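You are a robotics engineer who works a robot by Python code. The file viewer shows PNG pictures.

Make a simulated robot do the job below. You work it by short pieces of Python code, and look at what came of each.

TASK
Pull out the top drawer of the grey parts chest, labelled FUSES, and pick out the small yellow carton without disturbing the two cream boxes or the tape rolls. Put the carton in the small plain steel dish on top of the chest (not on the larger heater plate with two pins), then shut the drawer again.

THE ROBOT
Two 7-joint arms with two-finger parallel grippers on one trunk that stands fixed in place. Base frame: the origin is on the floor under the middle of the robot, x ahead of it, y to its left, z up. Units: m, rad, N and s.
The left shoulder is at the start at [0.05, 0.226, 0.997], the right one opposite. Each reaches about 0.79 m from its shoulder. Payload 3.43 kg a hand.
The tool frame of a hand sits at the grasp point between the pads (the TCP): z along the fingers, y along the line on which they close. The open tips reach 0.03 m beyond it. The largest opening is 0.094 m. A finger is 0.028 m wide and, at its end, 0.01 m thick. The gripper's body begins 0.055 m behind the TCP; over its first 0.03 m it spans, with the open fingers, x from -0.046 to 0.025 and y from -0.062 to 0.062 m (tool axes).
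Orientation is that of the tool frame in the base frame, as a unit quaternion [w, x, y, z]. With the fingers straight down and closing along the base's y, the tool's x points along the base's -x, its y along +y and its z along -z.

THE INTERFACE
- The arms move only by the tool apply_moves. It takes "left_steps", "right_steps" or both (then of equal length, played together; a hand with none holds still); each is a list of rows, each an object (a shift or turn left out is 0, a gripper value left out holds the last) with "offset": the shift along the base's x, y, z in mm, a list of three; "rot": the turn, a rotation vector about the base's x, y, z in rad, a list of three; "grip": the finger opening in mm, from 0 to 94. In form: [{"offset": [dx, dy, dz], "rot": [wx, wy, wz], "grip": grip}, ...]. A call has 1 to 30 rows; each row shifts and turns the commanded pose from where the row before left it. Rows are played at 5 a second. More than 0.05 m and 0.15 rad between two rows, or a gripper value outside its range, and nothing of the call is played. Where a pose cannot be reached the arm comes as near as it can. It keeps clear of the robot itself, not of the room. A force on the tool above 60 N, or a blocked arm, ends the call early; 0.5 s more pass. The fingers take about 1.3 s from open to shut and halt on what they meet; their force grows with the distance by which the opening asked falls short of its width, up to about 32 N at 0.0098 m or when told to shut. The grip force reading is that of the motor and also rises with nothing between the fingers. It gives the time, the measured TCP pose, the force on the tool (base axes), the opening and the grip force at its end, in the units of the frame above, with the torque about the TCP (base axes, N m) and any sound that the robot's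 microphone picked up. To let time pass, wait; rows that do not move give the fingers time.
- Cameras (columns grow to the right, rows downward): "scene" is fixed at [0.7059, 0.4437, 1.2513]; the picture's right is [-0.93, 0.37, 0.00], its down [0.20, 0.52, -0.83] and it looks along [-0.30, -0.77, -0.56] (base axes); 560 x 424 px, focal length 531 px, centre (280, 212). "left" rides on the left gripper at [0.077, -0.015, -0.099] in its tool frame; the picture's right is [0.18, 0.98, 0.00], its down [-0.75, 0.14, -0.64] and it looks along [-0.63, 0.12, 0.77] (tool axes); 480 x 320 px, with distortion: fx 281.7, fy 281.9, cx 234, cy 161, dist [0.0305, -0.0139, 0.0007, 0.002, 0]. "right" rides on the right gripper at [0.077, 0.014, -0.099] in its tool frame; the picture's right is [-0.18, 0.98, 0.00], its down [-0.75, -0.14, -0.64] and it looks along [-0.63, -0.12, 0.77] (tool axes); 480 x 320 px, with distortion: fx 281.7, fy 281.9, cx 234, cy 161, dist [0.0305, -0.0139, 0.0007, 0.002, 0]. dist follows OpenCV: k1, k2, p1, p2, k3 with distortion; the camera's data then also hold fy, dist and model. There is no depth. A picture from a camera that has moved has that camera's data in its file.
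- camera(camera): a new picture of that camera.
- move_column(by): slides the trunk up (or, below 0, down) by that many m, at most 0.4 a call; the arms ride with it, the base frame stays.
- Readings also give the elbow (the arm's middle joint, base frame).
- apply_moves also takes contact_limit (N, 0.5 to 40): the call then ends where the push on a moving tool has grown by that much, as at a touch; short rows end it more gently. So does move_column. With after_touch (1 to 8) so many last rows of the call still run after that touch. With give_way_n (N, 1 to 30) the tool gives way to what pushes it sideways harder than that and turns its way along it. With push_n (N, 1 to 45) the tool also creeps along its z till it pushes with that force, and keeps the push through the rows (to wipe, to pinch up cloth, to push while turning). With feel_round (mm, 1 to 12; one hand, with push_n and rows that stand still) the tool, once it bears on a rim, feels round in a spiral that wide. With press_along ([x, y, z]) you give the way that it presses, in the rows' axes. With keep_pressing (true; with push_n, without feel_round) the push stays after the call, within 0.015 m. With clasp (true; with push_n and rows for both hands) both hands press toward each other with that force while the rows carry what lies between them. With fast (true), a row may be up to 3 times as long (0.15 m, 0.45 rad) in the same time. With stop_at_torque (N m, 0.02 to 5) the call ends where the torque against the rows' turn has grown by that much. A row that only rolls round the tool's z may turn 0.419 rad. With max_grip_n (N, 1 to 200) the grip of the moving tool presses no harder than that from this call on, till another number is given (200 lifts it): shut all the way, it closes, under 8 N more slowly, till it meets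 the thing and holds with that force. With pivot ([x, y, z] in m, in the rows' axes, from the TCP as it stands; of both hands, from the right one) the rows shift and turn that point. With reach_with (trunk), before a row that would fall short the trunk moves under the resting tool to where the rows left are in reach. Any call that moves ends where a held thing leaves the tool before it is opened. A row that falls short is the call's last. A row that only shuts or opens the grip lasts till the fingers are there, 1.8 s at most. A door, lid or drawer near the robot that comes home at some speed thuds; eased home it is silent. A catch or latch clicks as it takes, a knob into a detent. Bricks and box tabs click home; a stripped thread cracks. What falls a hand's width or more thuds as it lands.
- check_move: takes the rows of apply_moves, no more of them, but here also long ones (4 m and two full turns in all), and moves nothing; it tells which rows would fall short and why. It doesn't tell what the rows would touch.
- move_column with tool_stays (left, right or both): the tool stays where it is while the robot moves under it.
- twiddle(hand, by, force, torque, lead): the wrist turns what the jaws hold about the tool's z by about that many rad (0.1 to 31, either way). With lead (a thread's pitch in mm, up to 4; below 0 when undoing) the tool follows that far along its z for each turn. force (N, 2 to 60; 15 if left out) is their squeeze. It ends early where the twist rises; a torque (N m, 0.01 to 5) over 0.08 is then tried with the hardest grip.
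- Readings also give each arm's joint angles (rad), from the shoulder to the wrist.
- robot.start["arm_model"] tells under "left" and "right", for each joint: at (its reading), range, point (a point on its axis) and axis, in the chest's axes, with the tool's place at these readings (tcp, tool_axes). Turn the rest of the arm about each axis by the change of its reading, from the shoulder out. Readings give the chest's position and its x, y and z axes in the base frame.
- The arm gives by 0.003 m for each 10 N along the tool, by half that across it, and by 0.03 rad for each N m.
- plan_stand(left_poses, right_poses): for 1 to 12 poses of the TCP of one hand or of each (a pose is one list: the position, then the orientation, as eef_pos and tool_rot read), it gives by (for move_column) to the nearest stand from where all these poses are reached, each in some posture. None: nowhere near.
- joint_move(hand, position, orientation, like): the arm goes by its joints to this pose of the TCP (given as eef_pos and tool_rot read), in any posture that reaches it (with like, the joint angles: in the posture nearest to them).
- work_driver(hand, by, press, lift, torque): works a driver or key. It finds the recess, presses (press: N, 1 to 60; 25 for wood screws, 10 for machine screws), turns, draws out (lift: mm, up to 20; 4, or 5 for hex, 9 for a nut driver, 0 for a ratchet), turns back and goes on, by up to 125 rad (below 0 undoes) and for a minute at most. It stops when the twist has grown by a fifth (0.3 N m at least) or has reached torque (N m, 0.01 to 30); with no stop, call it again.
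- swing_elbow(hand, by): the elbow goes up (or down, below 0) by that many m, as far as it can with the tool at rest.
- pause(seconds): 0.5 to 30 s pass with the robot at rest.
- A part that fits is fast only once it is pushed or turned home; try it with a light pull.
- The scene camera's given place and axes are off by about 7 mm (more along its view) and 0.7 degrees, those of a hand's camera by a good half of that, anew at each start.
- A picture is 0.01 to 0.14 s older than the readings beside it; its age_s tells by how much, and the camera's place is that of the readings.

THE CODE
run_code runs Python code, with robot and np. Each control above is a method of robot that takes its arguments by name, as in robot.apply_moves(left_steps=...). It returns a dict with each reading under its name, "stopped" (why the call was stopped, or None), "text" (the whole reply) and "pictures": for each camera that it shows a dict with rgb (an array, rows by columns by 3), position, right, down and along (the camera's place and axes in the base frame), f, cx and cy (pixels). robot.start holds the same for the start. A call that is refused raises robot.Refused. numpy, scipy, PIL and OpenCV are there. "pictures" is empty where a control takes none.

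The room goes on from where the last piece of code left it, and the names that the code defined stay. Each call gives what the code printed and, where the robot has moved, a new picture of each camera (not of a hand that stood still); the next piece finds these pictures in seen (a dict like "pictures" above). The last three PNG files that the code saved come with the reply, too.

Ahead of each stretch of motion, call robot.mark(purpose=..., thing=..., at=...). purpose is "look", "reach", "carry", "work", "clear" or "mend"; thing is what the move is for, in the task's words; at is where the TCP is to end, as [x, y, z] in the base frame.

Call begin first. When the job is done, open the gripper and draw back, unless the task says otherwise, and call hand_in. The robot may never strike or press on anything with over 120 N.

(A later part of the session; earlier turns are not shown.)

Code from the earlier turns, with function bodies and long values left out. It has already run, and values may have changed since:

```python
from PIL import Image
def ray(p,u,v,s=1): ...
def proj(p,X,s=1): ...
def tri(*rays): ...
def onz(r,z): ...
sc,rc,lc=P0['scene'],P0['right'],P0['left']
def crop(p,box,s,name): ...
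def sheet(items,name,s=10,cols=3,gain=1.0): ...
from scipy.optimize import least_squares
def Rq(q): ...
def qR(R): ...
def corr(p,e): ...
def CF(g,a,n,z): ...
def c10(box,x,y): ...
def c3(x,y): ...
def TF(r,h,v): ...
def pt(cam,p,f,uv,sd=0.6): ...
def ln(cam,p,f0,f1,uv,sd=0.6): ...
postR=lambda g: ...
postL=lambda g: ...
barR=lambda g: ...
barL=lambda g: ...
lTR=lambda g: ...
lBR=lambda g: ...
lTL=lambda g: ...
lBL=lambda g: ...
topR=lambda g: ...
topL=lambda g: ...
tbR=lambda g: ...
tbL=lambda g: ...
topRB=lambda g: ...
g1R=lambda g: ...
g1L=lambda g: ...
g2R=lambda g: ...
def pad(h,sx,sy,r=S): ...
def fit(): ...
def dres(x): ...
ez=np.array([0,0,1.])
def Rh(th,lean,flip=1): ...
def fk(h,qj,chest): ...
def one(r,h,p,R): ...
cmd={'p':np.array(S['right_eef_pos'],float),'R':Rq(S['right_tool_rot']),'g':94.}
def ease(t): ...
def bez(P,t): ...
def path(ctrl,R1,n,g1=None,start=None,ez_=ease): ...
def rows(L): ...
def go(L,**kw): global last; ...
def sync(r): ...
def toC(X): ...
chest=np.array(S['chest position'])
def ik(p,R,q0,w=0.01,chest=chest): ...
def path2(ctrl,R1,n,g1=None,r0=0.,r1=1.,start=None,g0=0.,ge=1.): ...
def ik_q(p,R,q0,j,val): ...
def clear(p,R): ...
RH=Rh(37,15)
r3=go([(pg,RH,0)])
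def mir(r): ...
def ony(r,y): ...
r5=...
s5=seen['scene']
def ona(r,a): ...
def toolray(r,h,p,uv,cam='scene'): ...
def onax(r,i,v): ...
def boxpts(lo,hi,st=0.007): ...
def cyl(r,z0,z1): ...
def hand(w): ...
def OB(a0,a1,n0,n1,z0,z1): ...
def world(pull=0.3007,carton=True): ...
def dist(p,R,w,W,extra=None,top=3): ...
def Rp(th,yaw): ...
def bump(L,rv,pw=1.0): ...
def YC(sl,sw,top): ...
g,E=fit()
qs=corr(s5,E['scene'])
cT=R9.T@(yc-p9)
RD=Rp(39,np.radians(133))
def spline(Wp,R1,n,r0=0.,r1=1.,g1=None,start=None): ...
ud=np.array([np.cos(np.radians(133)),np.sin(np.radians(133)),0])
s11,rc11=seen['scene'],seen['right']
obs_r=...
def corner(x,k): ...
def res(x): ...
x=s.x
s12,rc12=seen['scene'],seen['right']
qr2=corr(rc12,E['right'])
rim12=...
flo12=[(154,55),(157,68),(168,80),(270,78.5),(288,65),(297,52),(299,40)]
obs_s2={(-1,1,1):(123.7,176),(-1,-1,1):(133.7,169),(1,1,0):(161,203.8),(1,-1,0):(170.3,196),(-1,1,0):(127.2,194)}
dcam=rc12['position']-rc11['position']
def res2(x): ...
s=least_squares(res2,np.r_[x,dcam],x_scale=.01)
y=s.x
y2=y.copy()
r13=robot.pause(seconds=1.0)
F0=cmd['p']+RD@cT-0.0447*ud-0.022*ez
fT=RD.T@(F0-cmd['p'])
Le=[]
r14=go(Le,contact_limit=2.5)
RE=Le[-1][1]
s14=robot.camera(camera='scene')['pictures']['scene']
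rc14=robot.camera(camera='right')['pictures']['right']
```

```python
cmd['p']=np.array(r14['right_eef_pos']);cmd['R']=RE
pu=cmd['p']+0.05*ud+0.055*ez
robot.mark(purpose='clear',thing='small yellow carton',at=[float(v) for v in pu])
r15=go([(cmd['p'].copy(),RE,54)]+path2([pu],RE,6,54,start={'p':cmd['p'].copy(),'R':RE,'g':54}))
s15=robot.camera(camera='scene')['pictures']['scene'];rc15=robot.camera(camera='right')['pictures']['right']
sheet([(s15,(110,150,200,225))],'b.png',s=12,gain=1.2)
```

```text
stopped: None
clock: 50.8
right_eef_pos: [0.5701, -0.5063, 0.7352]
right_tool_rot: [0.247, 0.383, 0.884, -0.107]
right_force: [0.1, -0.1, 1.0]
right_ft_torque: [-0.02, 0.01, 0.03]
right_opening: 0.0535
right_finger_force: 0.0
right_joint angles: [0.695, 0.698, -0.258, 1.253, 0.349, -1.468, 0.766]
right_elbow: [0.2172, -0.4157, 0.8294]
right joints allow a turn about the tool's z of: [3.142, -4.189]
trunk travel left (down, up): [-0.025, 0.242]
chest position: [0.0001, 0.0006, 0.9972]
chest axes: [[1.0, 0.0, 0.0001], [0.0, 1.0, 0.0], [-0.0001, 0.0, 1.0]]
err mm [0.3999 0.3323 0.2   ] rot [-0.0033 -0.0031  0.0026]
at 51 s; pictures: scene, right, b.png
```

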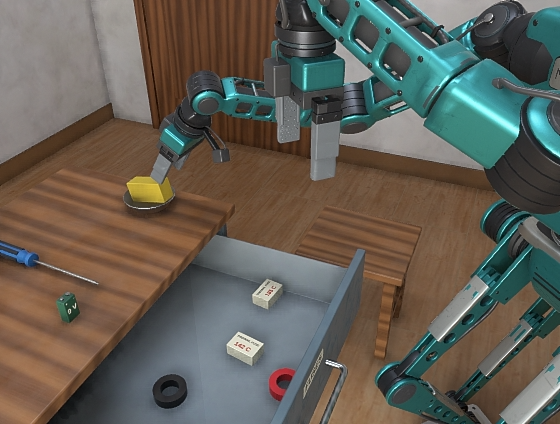

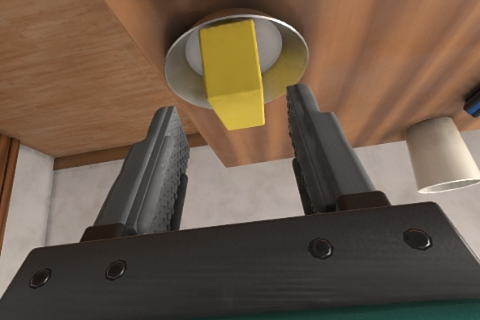

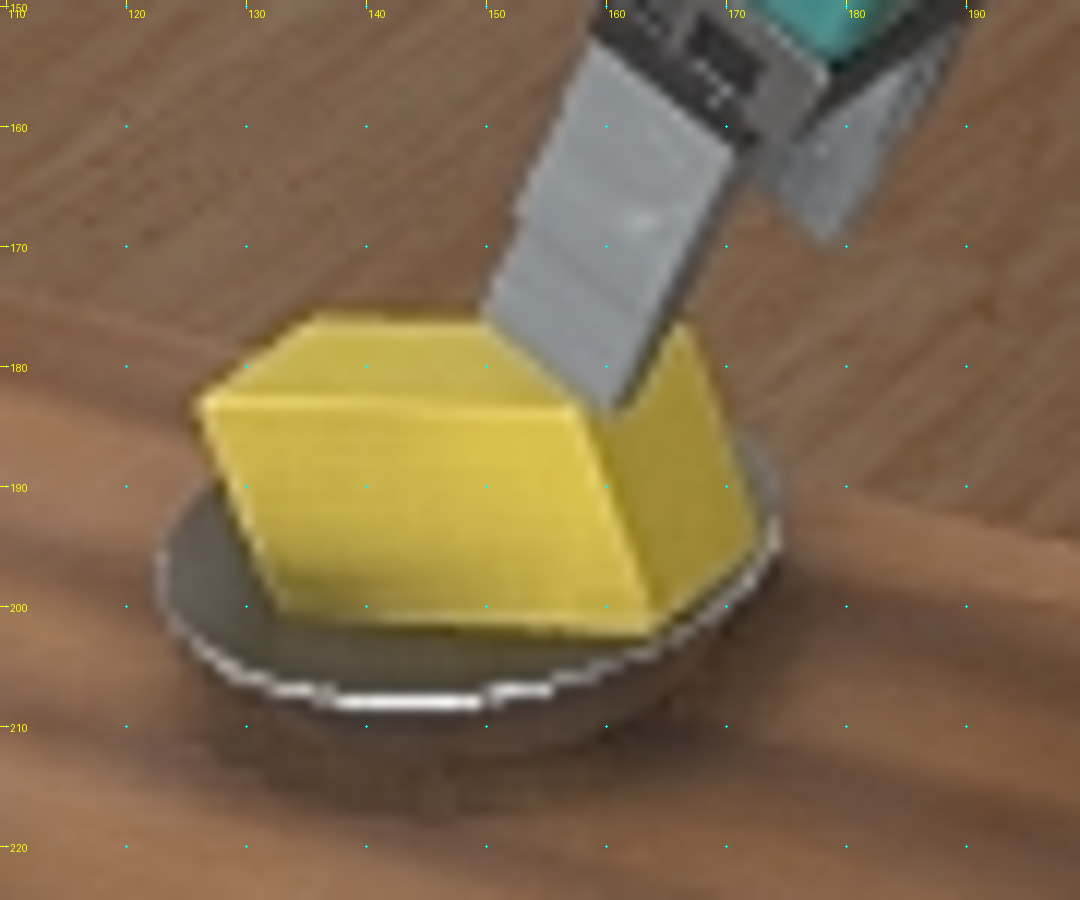

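```python
nv0=(np.array(r5['right_eef_pos'])-r3['right_eef_pos']);nv0[2]=0;nv0/=np.linalg.norm(nv0)
ph_=np.array(r5['right_eef_pos'])-0.0005*nv0;p_out=ph_-0.04*RH[:,2]
Lf=bump(spline([[0.50,-0.32,0.705],[0.42,-0.125,0.668],[0.38,-0.025,0.61],p_out],RH,24,r0=0,r1=.92,g1=32),[0.3,-0.1,0],1.3)
W=world(carton=False);qq=np.array(r15['right_joint angles'])
tail=[(ph_-nv0*d,RH,30) for d in(0,.1,.2,.3)]
print('max rot',max(np.linalg.norm(r['rot']) for r in rows(Lf)),'max off',max(np.linalg.norm(r['offset']) for r in rows(Lf)))
for p,R,w in Lf+tail:
    qq,e=ik(p,R,qq);J=fk('right',qq,chest)[2];print(p.round(3),qq.round(2),round(e,3),J[3].round(2),J[5].round(2),dist(p,R,w,W,top=1))
print(robot.check_move(right_steps=rows(Lf+tail))['text'])
```

```text
max rot 0.10991315465960688 max off 41.23833730046695
[ 0.569 -0.504  0.735] [ 0.69  0.7  -0.26  1.26  0.35 -1.47  0.76] 0.0 [ 0.22 -0.42  0.83] [ 0.5  -0.43  0.9 ] [(57, 'fing', 'dish')]
[ 0.566 -0.497  0.733] [ 0.67  0.7  -0.27  1.3   0.35 -1.48  0.77] 0.0 [ 0.21 -0.42  0.82] [ 0.5  -0.42  0.9 ] [(57, 'fing', 'dish')]
[ 0.562 -0.485  0.731] [ 0.64  0.7  -0.27  1.35  0.34 -1.49  0.77] 0.0 [ 0.21 -0.42  0.82] [ 0.49 -0.41  0.89] [(56, 'fing', 'dish')]
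[ 0.556 -0.468  0.729] [ 0.6   0.71 -0.29  1.43  0.34 -1.51  0.77] 0.0 [ 0.2  -0.42  0.81] [ 0.48 -0.4   0.89] [(56, 'fing', 'dish')]
[ 0.548 -0.447  0.725] [ 0.56  0.71 -0.3   1.51  0.33 -1.52  0.78] 0.0 [ 0.19 -0.42  0.81] [ 0.47 -0.38  0.88] [(62, 'fing', 'dish')]
[ 0.539 -0.423  0.721] [ 0.51  0.71 -0.33  1.61  0.32 -1.54  0.78] 0.0 [ 0.18 -0.42  0.8 ] [ 0.46 -0.35  0.88] [(66, 'fing', 'top')]
[ 0.528 -0.395  0.717] [ 0.47  0.71 -0.36  1.7   0.3  -1.55  0.78] 0.0 [ 0.17 -0.42  0.8 ] [ 0.44 -0.33  0.87] [(61, 'fing', 'top')]
[ 0.517 -0.364  0.712] [ 0.43  0.7  -0.4   1.79  0.27 -1.56  0.78] 0.0 [ 0.17 -0.41  0.79] [ 0.43 -0.3   0.86] [(67, 'fing', 'top')]
[ 0.504 -0.332  0.707] [ 0.4   0.69 -0.46  1.88  0.23 -1.56  0.78] 0.0 [ 0.16 -0.41  0.78] [ 0.41 -0.27  0.86] [(76, 'fing', 'top')]
[ 0.491 -0.298  0.702] [ 0.37  0.67 -0.53  1.95  0.17 -1.57  0.78] 0.0 [ 0.16 -0.41  0.78] [ 0.39 -0.24  0.85] [(94, 'fing', 'top')]
[ 0.478 -0.263  0.696] [ 0.36  0.65 -0.61  2.01  0.09 -1.58  0.77] 0.0 [ 0.15 -0.4   0.77] [ 0.37 -0.21  0.84] [(102, 'cam', 'front')]
[ 0.463 -0.227  0.69 ] [ 0.35  0.61 -0.71  2.06 -0.   -1.6   0.75] 0.0 [ 0.15 -0.39  0.76] [ 0.34 -0.18  0.83] [(89, 'cam', 'front')]
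[ 0.449 -0.191  0.684] [ 0.35  0.56 -0.82  2.08 -0.1  -1.62  0.73] 0.0 [ 0.15 -0.37  0.75] [ 0.32 -0.14  0.82] [(77, 'fing', 'front')]
[ 0.433 -0.155  0.676] [ 0.36  0.5  -0.94  2.08 -0.21 -1.66  0.7 ] 0.0 [ 0.16 -0.36  0.74] [ 0.3  -0.11  0.81] [(48, 'fing', 'front')]
[ 0.417 -0.118  0.666] [ 0.37  0.42 -1.06  2.04 -0.31 -1.69  0.66] 0.0 [ 0.16 -0.33  0.74] [ 0.28 -0.07  0.79] [(28, 'fing', 'front')]
[ 0.401 -0.083  0.655] [ 0.38  0.34 -1.17  1.98 -0.39 -1.73  0.62] 0.0 [ 0.17 -0.31  0.73] [ 0.26 -0.04  0.78] [(26, 'fing', 'front')]
[ 0.389 -0.054  0.64 ] [ 0.39  0.26 -1.26  1.9  -0.45 -1.75  0.59] 0.0 [ 0.17 -0.29  0.72] [ 0.25 -0.    0.76] [(34, 'fing', 'front')]
[ 0.382 -0.033  0.622] [ 0.4   0.2  -1.32  1.8  -0.48 -1.75  0.55] 0.0 [ 0.17 -0.27  0.72] [0.24 0.02 0.74] [(34, 'fing', 'front')]
[ 0.38  -0.021  0.601] [ 0.4   0.16 -1.37  1.7  -0.5  -1.74  0.53] 0.0 [ 0.17 -0.25  0.72] [0.24 0.03 0.72] [(36, 'fing', 'front')]
[ 0.381 -0.017  0.581] [ 0.41  0.13 -1.4   1.6  -0.5  -1.71  0.5 ] 0.0 [ 0.17 -0.24  0.72] [0.24 0.04 0.69] [(38, 'fing', 'front')]
[ 0.384 -0.015  0.563] [ 0.41  0.1  -1.42  1.5  -0.49 -1.68  0.49] 0.0 [ 0.18 -0.24  0.72] [0.24 0.05 0.67] [(27, 'fing', 'bar')]
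[ 0.386 -0.015  0.549] [ 0.42  0.08 -1.43  1.43 -0.49 -1.66  0.48] 0.0 [ 0.18 -0.23  0.72] [0.25 0.05 0.66] [(20, 'fing', 'bar')]
[ 0.387 -0.015  0.541] [ 0.42  0.06 -1.43  1.38 -0.49 -1.65  0.48] 0.0 [ 0.18 -0.22  0.72] [0.25 0.05 0.65] [(19, 'fing', 'bar')]
[ 0.388 -0.015  0.538] [ 0.42  0.05 -1.44  1.36 -0.49 -1.65  0.48] 0.0 [ 0.18 -0.22  0.72] [0.25 0.05 0.65] [(18, 'fing', 'bar')]
[ 0.417 -0.029  0.514] [ 0.45  0.05 -1.41  1.23 -0.47 -1.53  0.51] 0.0 [ 0.18 -0.22  0.72] [0.28 0.04 0.62] [(6, 'fing', 'bar')]
[ 0.488 -0.1    0.514] [ 0.54  0.19 -1.34  1.2  -0.38 -1.34  0.46] 0.0 [ 0.21 -0.26  0.74] [ 0.35 -0.03  0.62] [(-9, 'body', 'front')]
[ 0.558 -0.171  0.514] [ 0.64  0.26 -1.29  1.04 -0.29 -1.11  0.41] 0.0 [ 0.23 -0.28  0.76] [ 0.42 -0.1   0.62] [(-9, 'flange', 'front')]
[ 0.629 -0.242  0.514] [ 0.77  0.22 -1.26  0.65 -0.23 -0.78  0.37] 0.0 [ 0.26 -0.27  0.79] [ 0.49 -0.17  0.62] [(25, 'wrist', 'front')]
every row is in reach
at 51 s; pictures: scene
```

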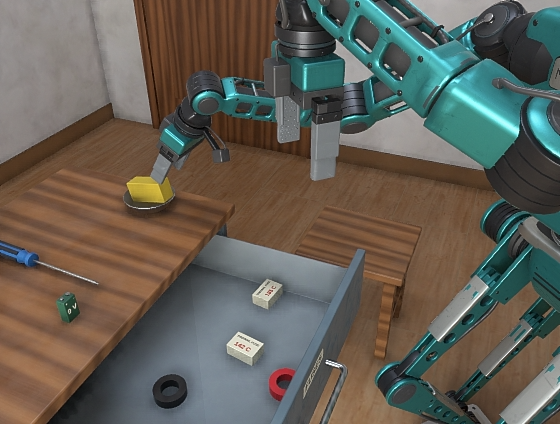

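```python
robot.mark(purpose='reach',thing='handle of the top drawer',at=[float(v) for v in ph_])
Lg=Lf+path2([ph_],RH,6,32,start={'p':p_out,'R':RH,'g':32})
Lg=[(p,R,max(30,54-24*(i+1)/8)) for i,(p,R,w) in enumerate(Lg)]
Lg=[(p,R,(54 if i<5 else max(30,54-4*(i-4)))) for i,(p,R,w) in enumerate(Lg)]
r16=go(Lg,max_grip_n=200)
```

```text
stopped: None
clock: 57.1
right_eef_pos: [0.4158, -0.0296, 0.5142]
right_tool_rot: [0.279, -0.392, 0.798, -0.363]
right_force: [-0.5, 0.0, 0.0]
right_ft_torque: [0.0, 0.05, -0.04]
right_opening: 0.0299
right_finger_force: 0.1
right_joint angles: [0.449, 0.052, -1.421, 1.23, -0.466, -1.524, 0.517]
right_elbow: [0.1842, -0.2221, 0.7249]
right joints allow a turn about the tool's z of: [1.396, -4.189]
trunk travel left (down, up): [-0.025, 0.242]
chest position: [0.0001, 0.0006, 0.9972]
chest axes: [[1.0, 0.0, 0.0], [0.0, 1.0, 0.0], [0.0, 0.0, 1.0]]
err mm [-1.2531 -0.346  -0.3   ] rot [ 0.0042 -0.0027  0.001 ]
at 57 s; pictures: scene, right
```

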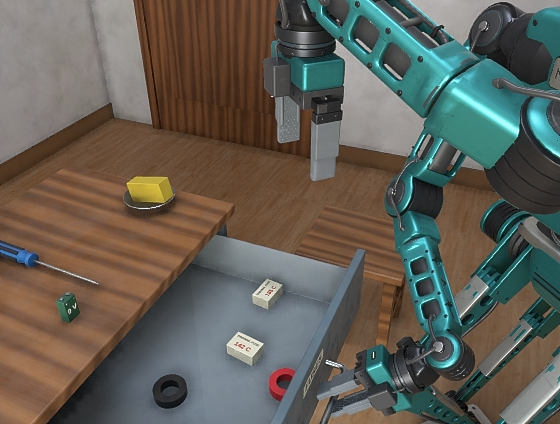

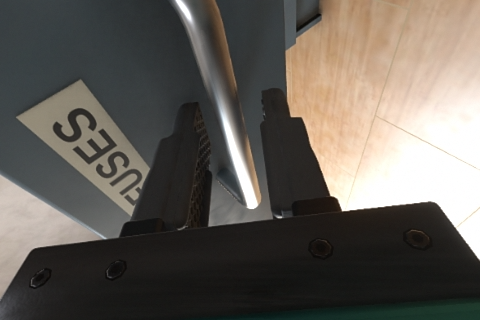

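```python
s16=seen['scene']
d=np.abs(s16['rgb'].astype(int)-s5['rgb']).max(2)
for nm,b in[('185',(248,275,285,312)),('142',(224,328,266,368)),('black',(150,372,190,412)),('red',(266,366,296,402))]: print(nm,np.percentile(d[b[1]:b[3],b[0]:b[2]],99))
r17=go([(ph_,RH,0)])
if r17['stopped'] is None and 0.009<r17['right_opening']<0.014:
    home=ph_-0.3*nv0
    robot.mark(purpose='work',thing='top drawer, labelled FUSES',at=[float(v) for v in home])
    r18=go(path2([ph_-0.287*nv0],RH,22,0))
    if r18['stopped'] is None:
        r19=go([(ph_-(0.287+0.002*i)*nv0,RH,0) for i in range(1,12)],contact_limit=8)
        print('still out mm',(np.array(r19['right_eef_pos'])-r3['right_eef_pos'])@nv0*1000)
```

```text
185 7.0
142 3.0
black 3.0
red 4.0
stopped: None
clock: 58.1
right_eef_pos: [0.416, -0.0295, 0.5145]
right_tool_rot: [0.279, -0.392, 0.798, -0.363]
right_force: [0.6, -1.2, 1.1]
right_mean force: [0.45, -0.4, 0.02]
right_ft_torque: [0.0, -0.04, 0.01]
right_opening: 0.0115
right_finger_force: 31.8
right_joint angles: [0.449, 0.052, -1.421, 1.23, -0.466, -1.524, 0.517]
right_elbow: [0.1842, -0.2221, 0.7249]
right joints allow a turn about the tool's z of: [1.396, -4.189]
trunk travel left (down, up): [-0.025, 0.242]
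chest position: [0.0001, 0.0006, 0.9972]
chest axes: [[1.0, 0.0, 0.0], [0.0, 1.0, 0.0], [0.0, 0.0, 1.0]]
err mm [-1.0531 -0.246   0.    ] rot [ 0.0042 -0.0027  0.001 ]
stopped: None
clock: 62.7
right_eef_pos: [0.6188, -0.2317, 0.5152]
right_tool_rot: [0.279, -0.392, 0.798, -0.363]
right_force: [-1.9, 1.7, -0.3]
right_ft_torque: [0.03, 0.03, -0.03]
right_opening: 0.0117
right_finger_force: 32.0
right_joint angles: [0.744, 0.23, -1.246, 0.728, -0.246, -0.834, 0.375]
right_elbow: [0.2574, -0.2774, 0.7805]
right joints allow a turn about the tool's z of: [3.142, -3.84]
trunk travel left (down, up): [-0.025, 0.242]
chest position: [0.0001, 0.0006, 0.9976]
chest axes: [[1.0, 0.0, 0.0], [0.0, 1.0, -0.0001], [0.0, 0.0001, 1.0]]
err mm [-0.9541  0.7321  0.7   ] rot [ 0.0042 -0.0027  0.001 ]
stopped: stopped in row 10 (right hand): the force on the tool changed by as much as was asked; the commanded pose now lies on the row's line, as far along as the tool got
clock: 65.2
right_eef_pos: [0.629, -0.2412, 0.5139]
right_tool_rot: [0.279, -0.392, 0.798, -0.363]
right_force: [0.0, 0.9, -1.1]
right_ft_torque: [0.08, 0.03, 0.02]
right_opening: 0.0117
right_finger_force: 31.6
right_joint angles: [0.766, 0.209, -1.239, 0.646, -0.244, -0.775, 0.37]
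right_elbow: [0.2618, -0.2694, 0.7858]
right joints allow a turn about the tool's z of: [2.967, -3.84]
trunk travel left (down, up): [-0.025, 0.241]
chest position: [0.0001, 0.0006, 0.9976]
chest axes: [[1.0, 0.0, 0.0], [0.0, 1.0, 0.0001], [0.0, -0.0001, 1.0]]
heard: thud
stopped in row 10 (right hand): the force on the tool changed by as much as was asked; the commanded pose now lies on the row's line, as far along as the tool got
err mm [-6.2921  6.8067 -0.6   ] rot [ 0.0042 -0.0027  0.001 ]
still out mm 0.4953900562478401
at 65 s; pictures: scene, right
```

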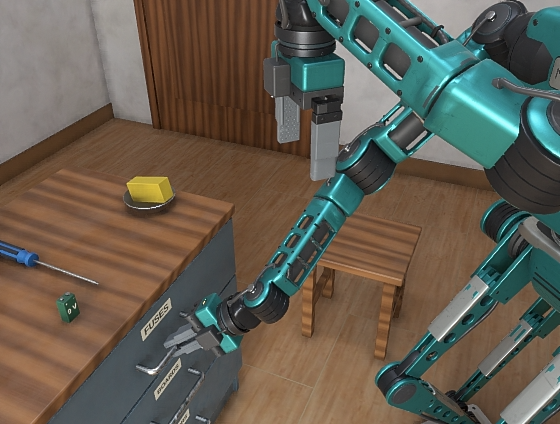

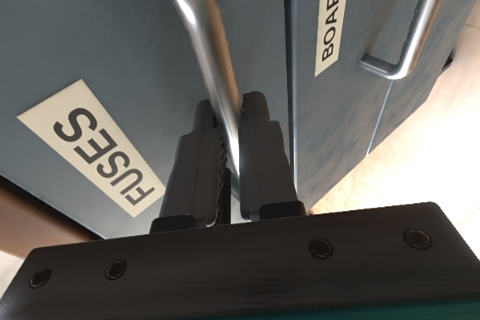

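```python
cmd['p']=np.array(r19['right_eef_pos'])
pe=cmd['p']-0.16*RH[:,2]+0.02*ez
robot.mark(purpose='clear',thing='handle of the top drawer',at=[float(v) for v in pe])
r20=go([(cmd['p'].copy(),RH,30)]+path2([pe],RH,11,94,g0=.35,ge=.85,start={'p':cmd['p'].copy(),'R':RH,'g':30}))
sE=robot.camera(camera='scene')['pictures']['scene'];lE=robot.camera(camera='left')['pictures']['left']
sheet([(sc,(0,150,260,424)),(sE,(0,150,260,424))],'a.png',s=3,cols=2)
Image.fromarray(np.hstack([lc['rgb'],lE['rgb']])).resize((1920,640),Image.LANCZOS).save('b.png')
sheet([(s16,(110,150,200,225)),(sE,(110,150,200,225))],'c.png',s=9,cols=2)
```

```text
stopped: None
clock: 68.4
right_eef_pos: [0.5113, -0.1837, 0.6266]
right_tool_rot: [0.276, -0.391, 0.799, -0.363]
right_force: [0.3, 0.0, -0.2]
right_ft_torque: [-0.04, -0.01, -0.01]
right_opening: 0.0937
right_finger_force: 0.0
right_joint angles: [0.63, 0.518, -1.218, 1.674, -0.185, -1.464, 0.243]
right_elbow: [0.2182, -0.3578, 0.7811]
right joints allow a turn about the tool's z of: [3.142, -4.189]
trunk travel left (down, up): [-0.025, 0.241]
chest position: [-0.0007, 0.0004, 0.9975]
chest axes: [[1.0, 0.0, 0.0], [0.0, 1.0, 0.0], [0.0, 0.0, 1.0]]
err mm [-1.2442 -0.7004 -0.3094] rot [ 0.0031  0.0019 -0.0035]
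at 68 s; pictures: scene, right, a.png, b.png, c.png
```

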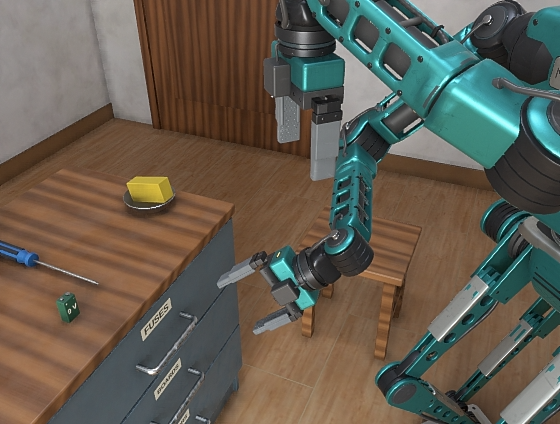

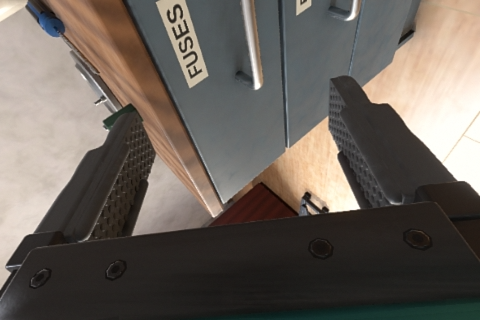

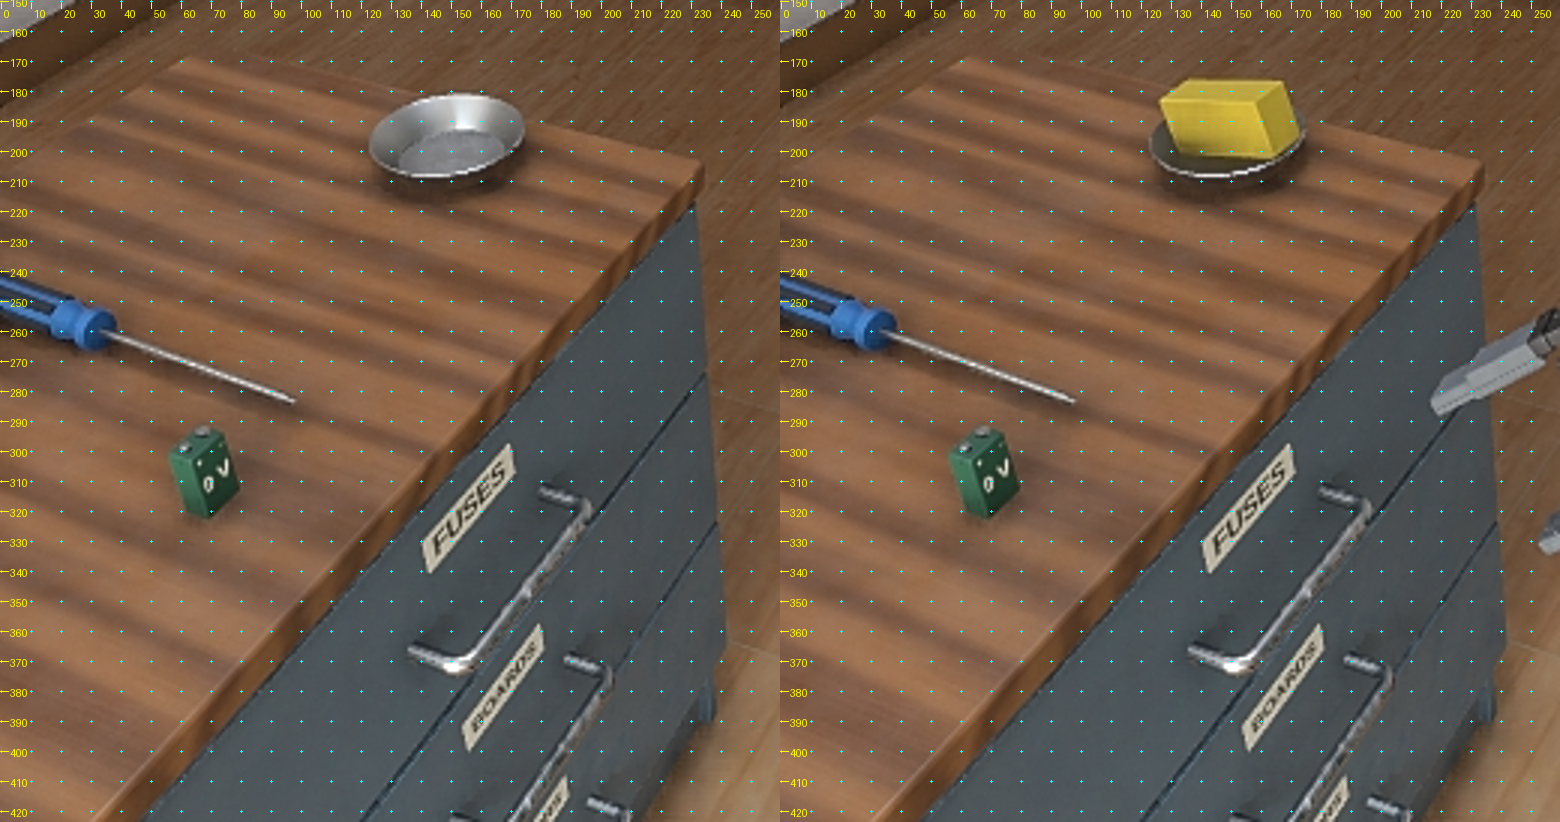

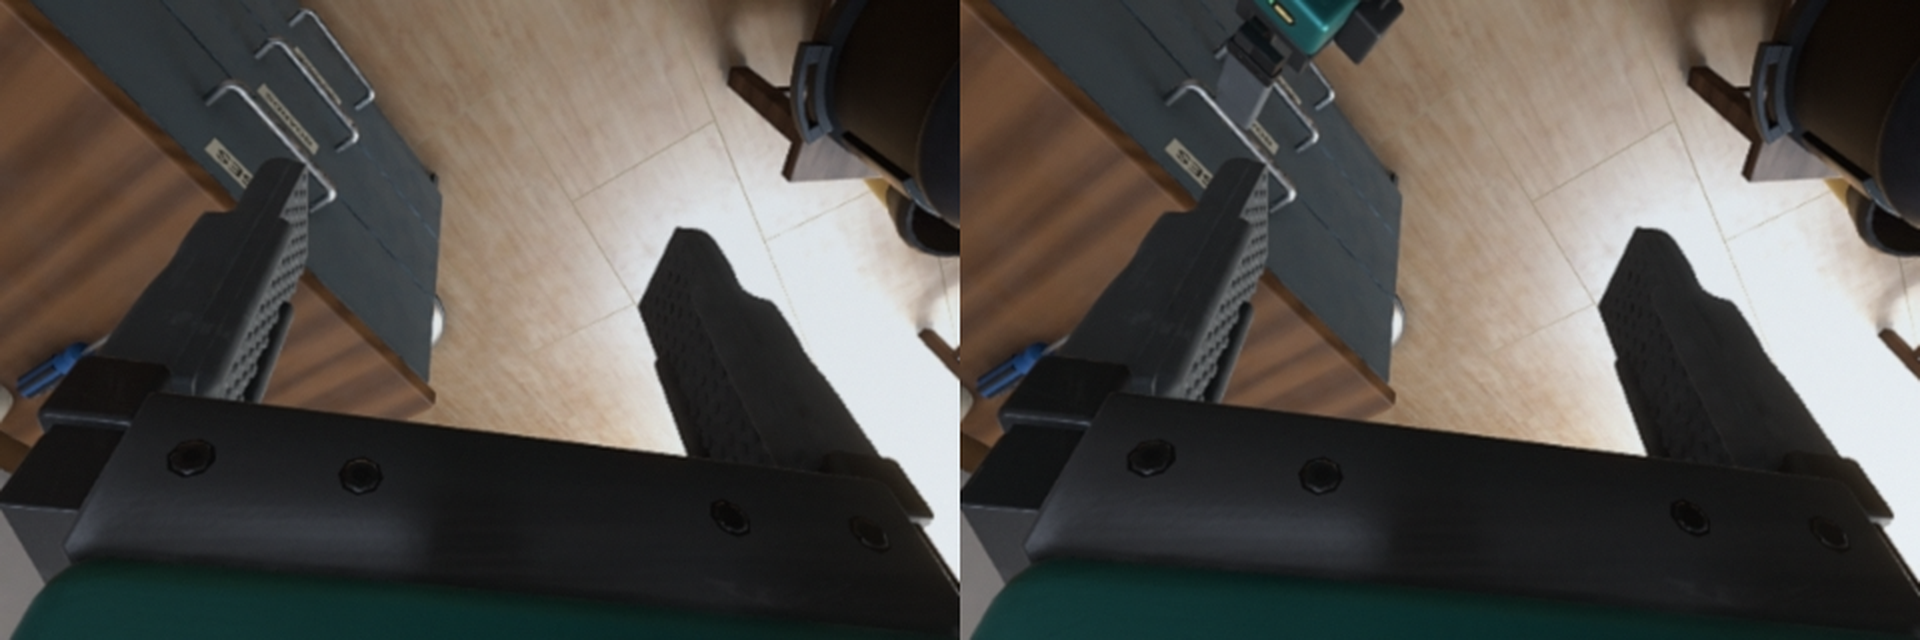

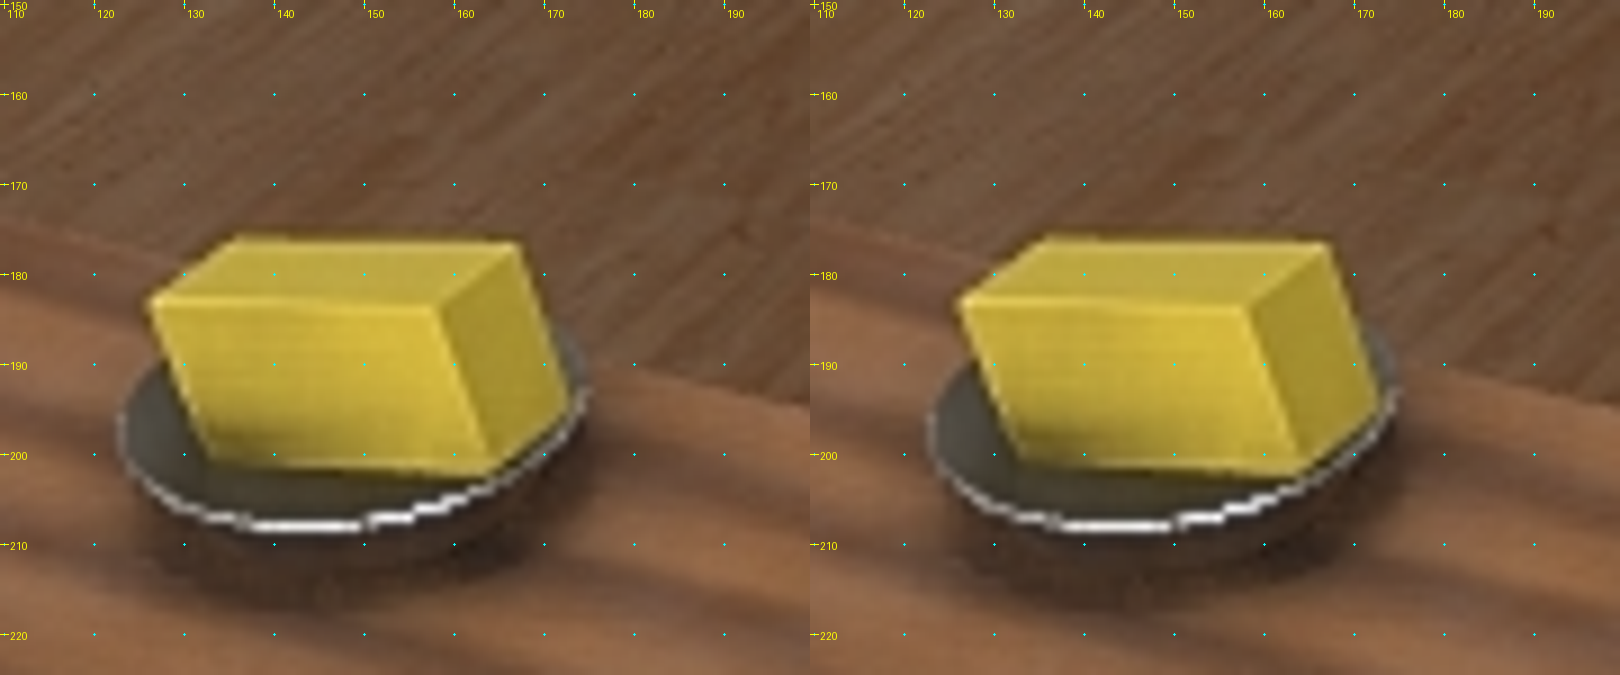

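Request:
hand_in()

```text
Handed in.
```

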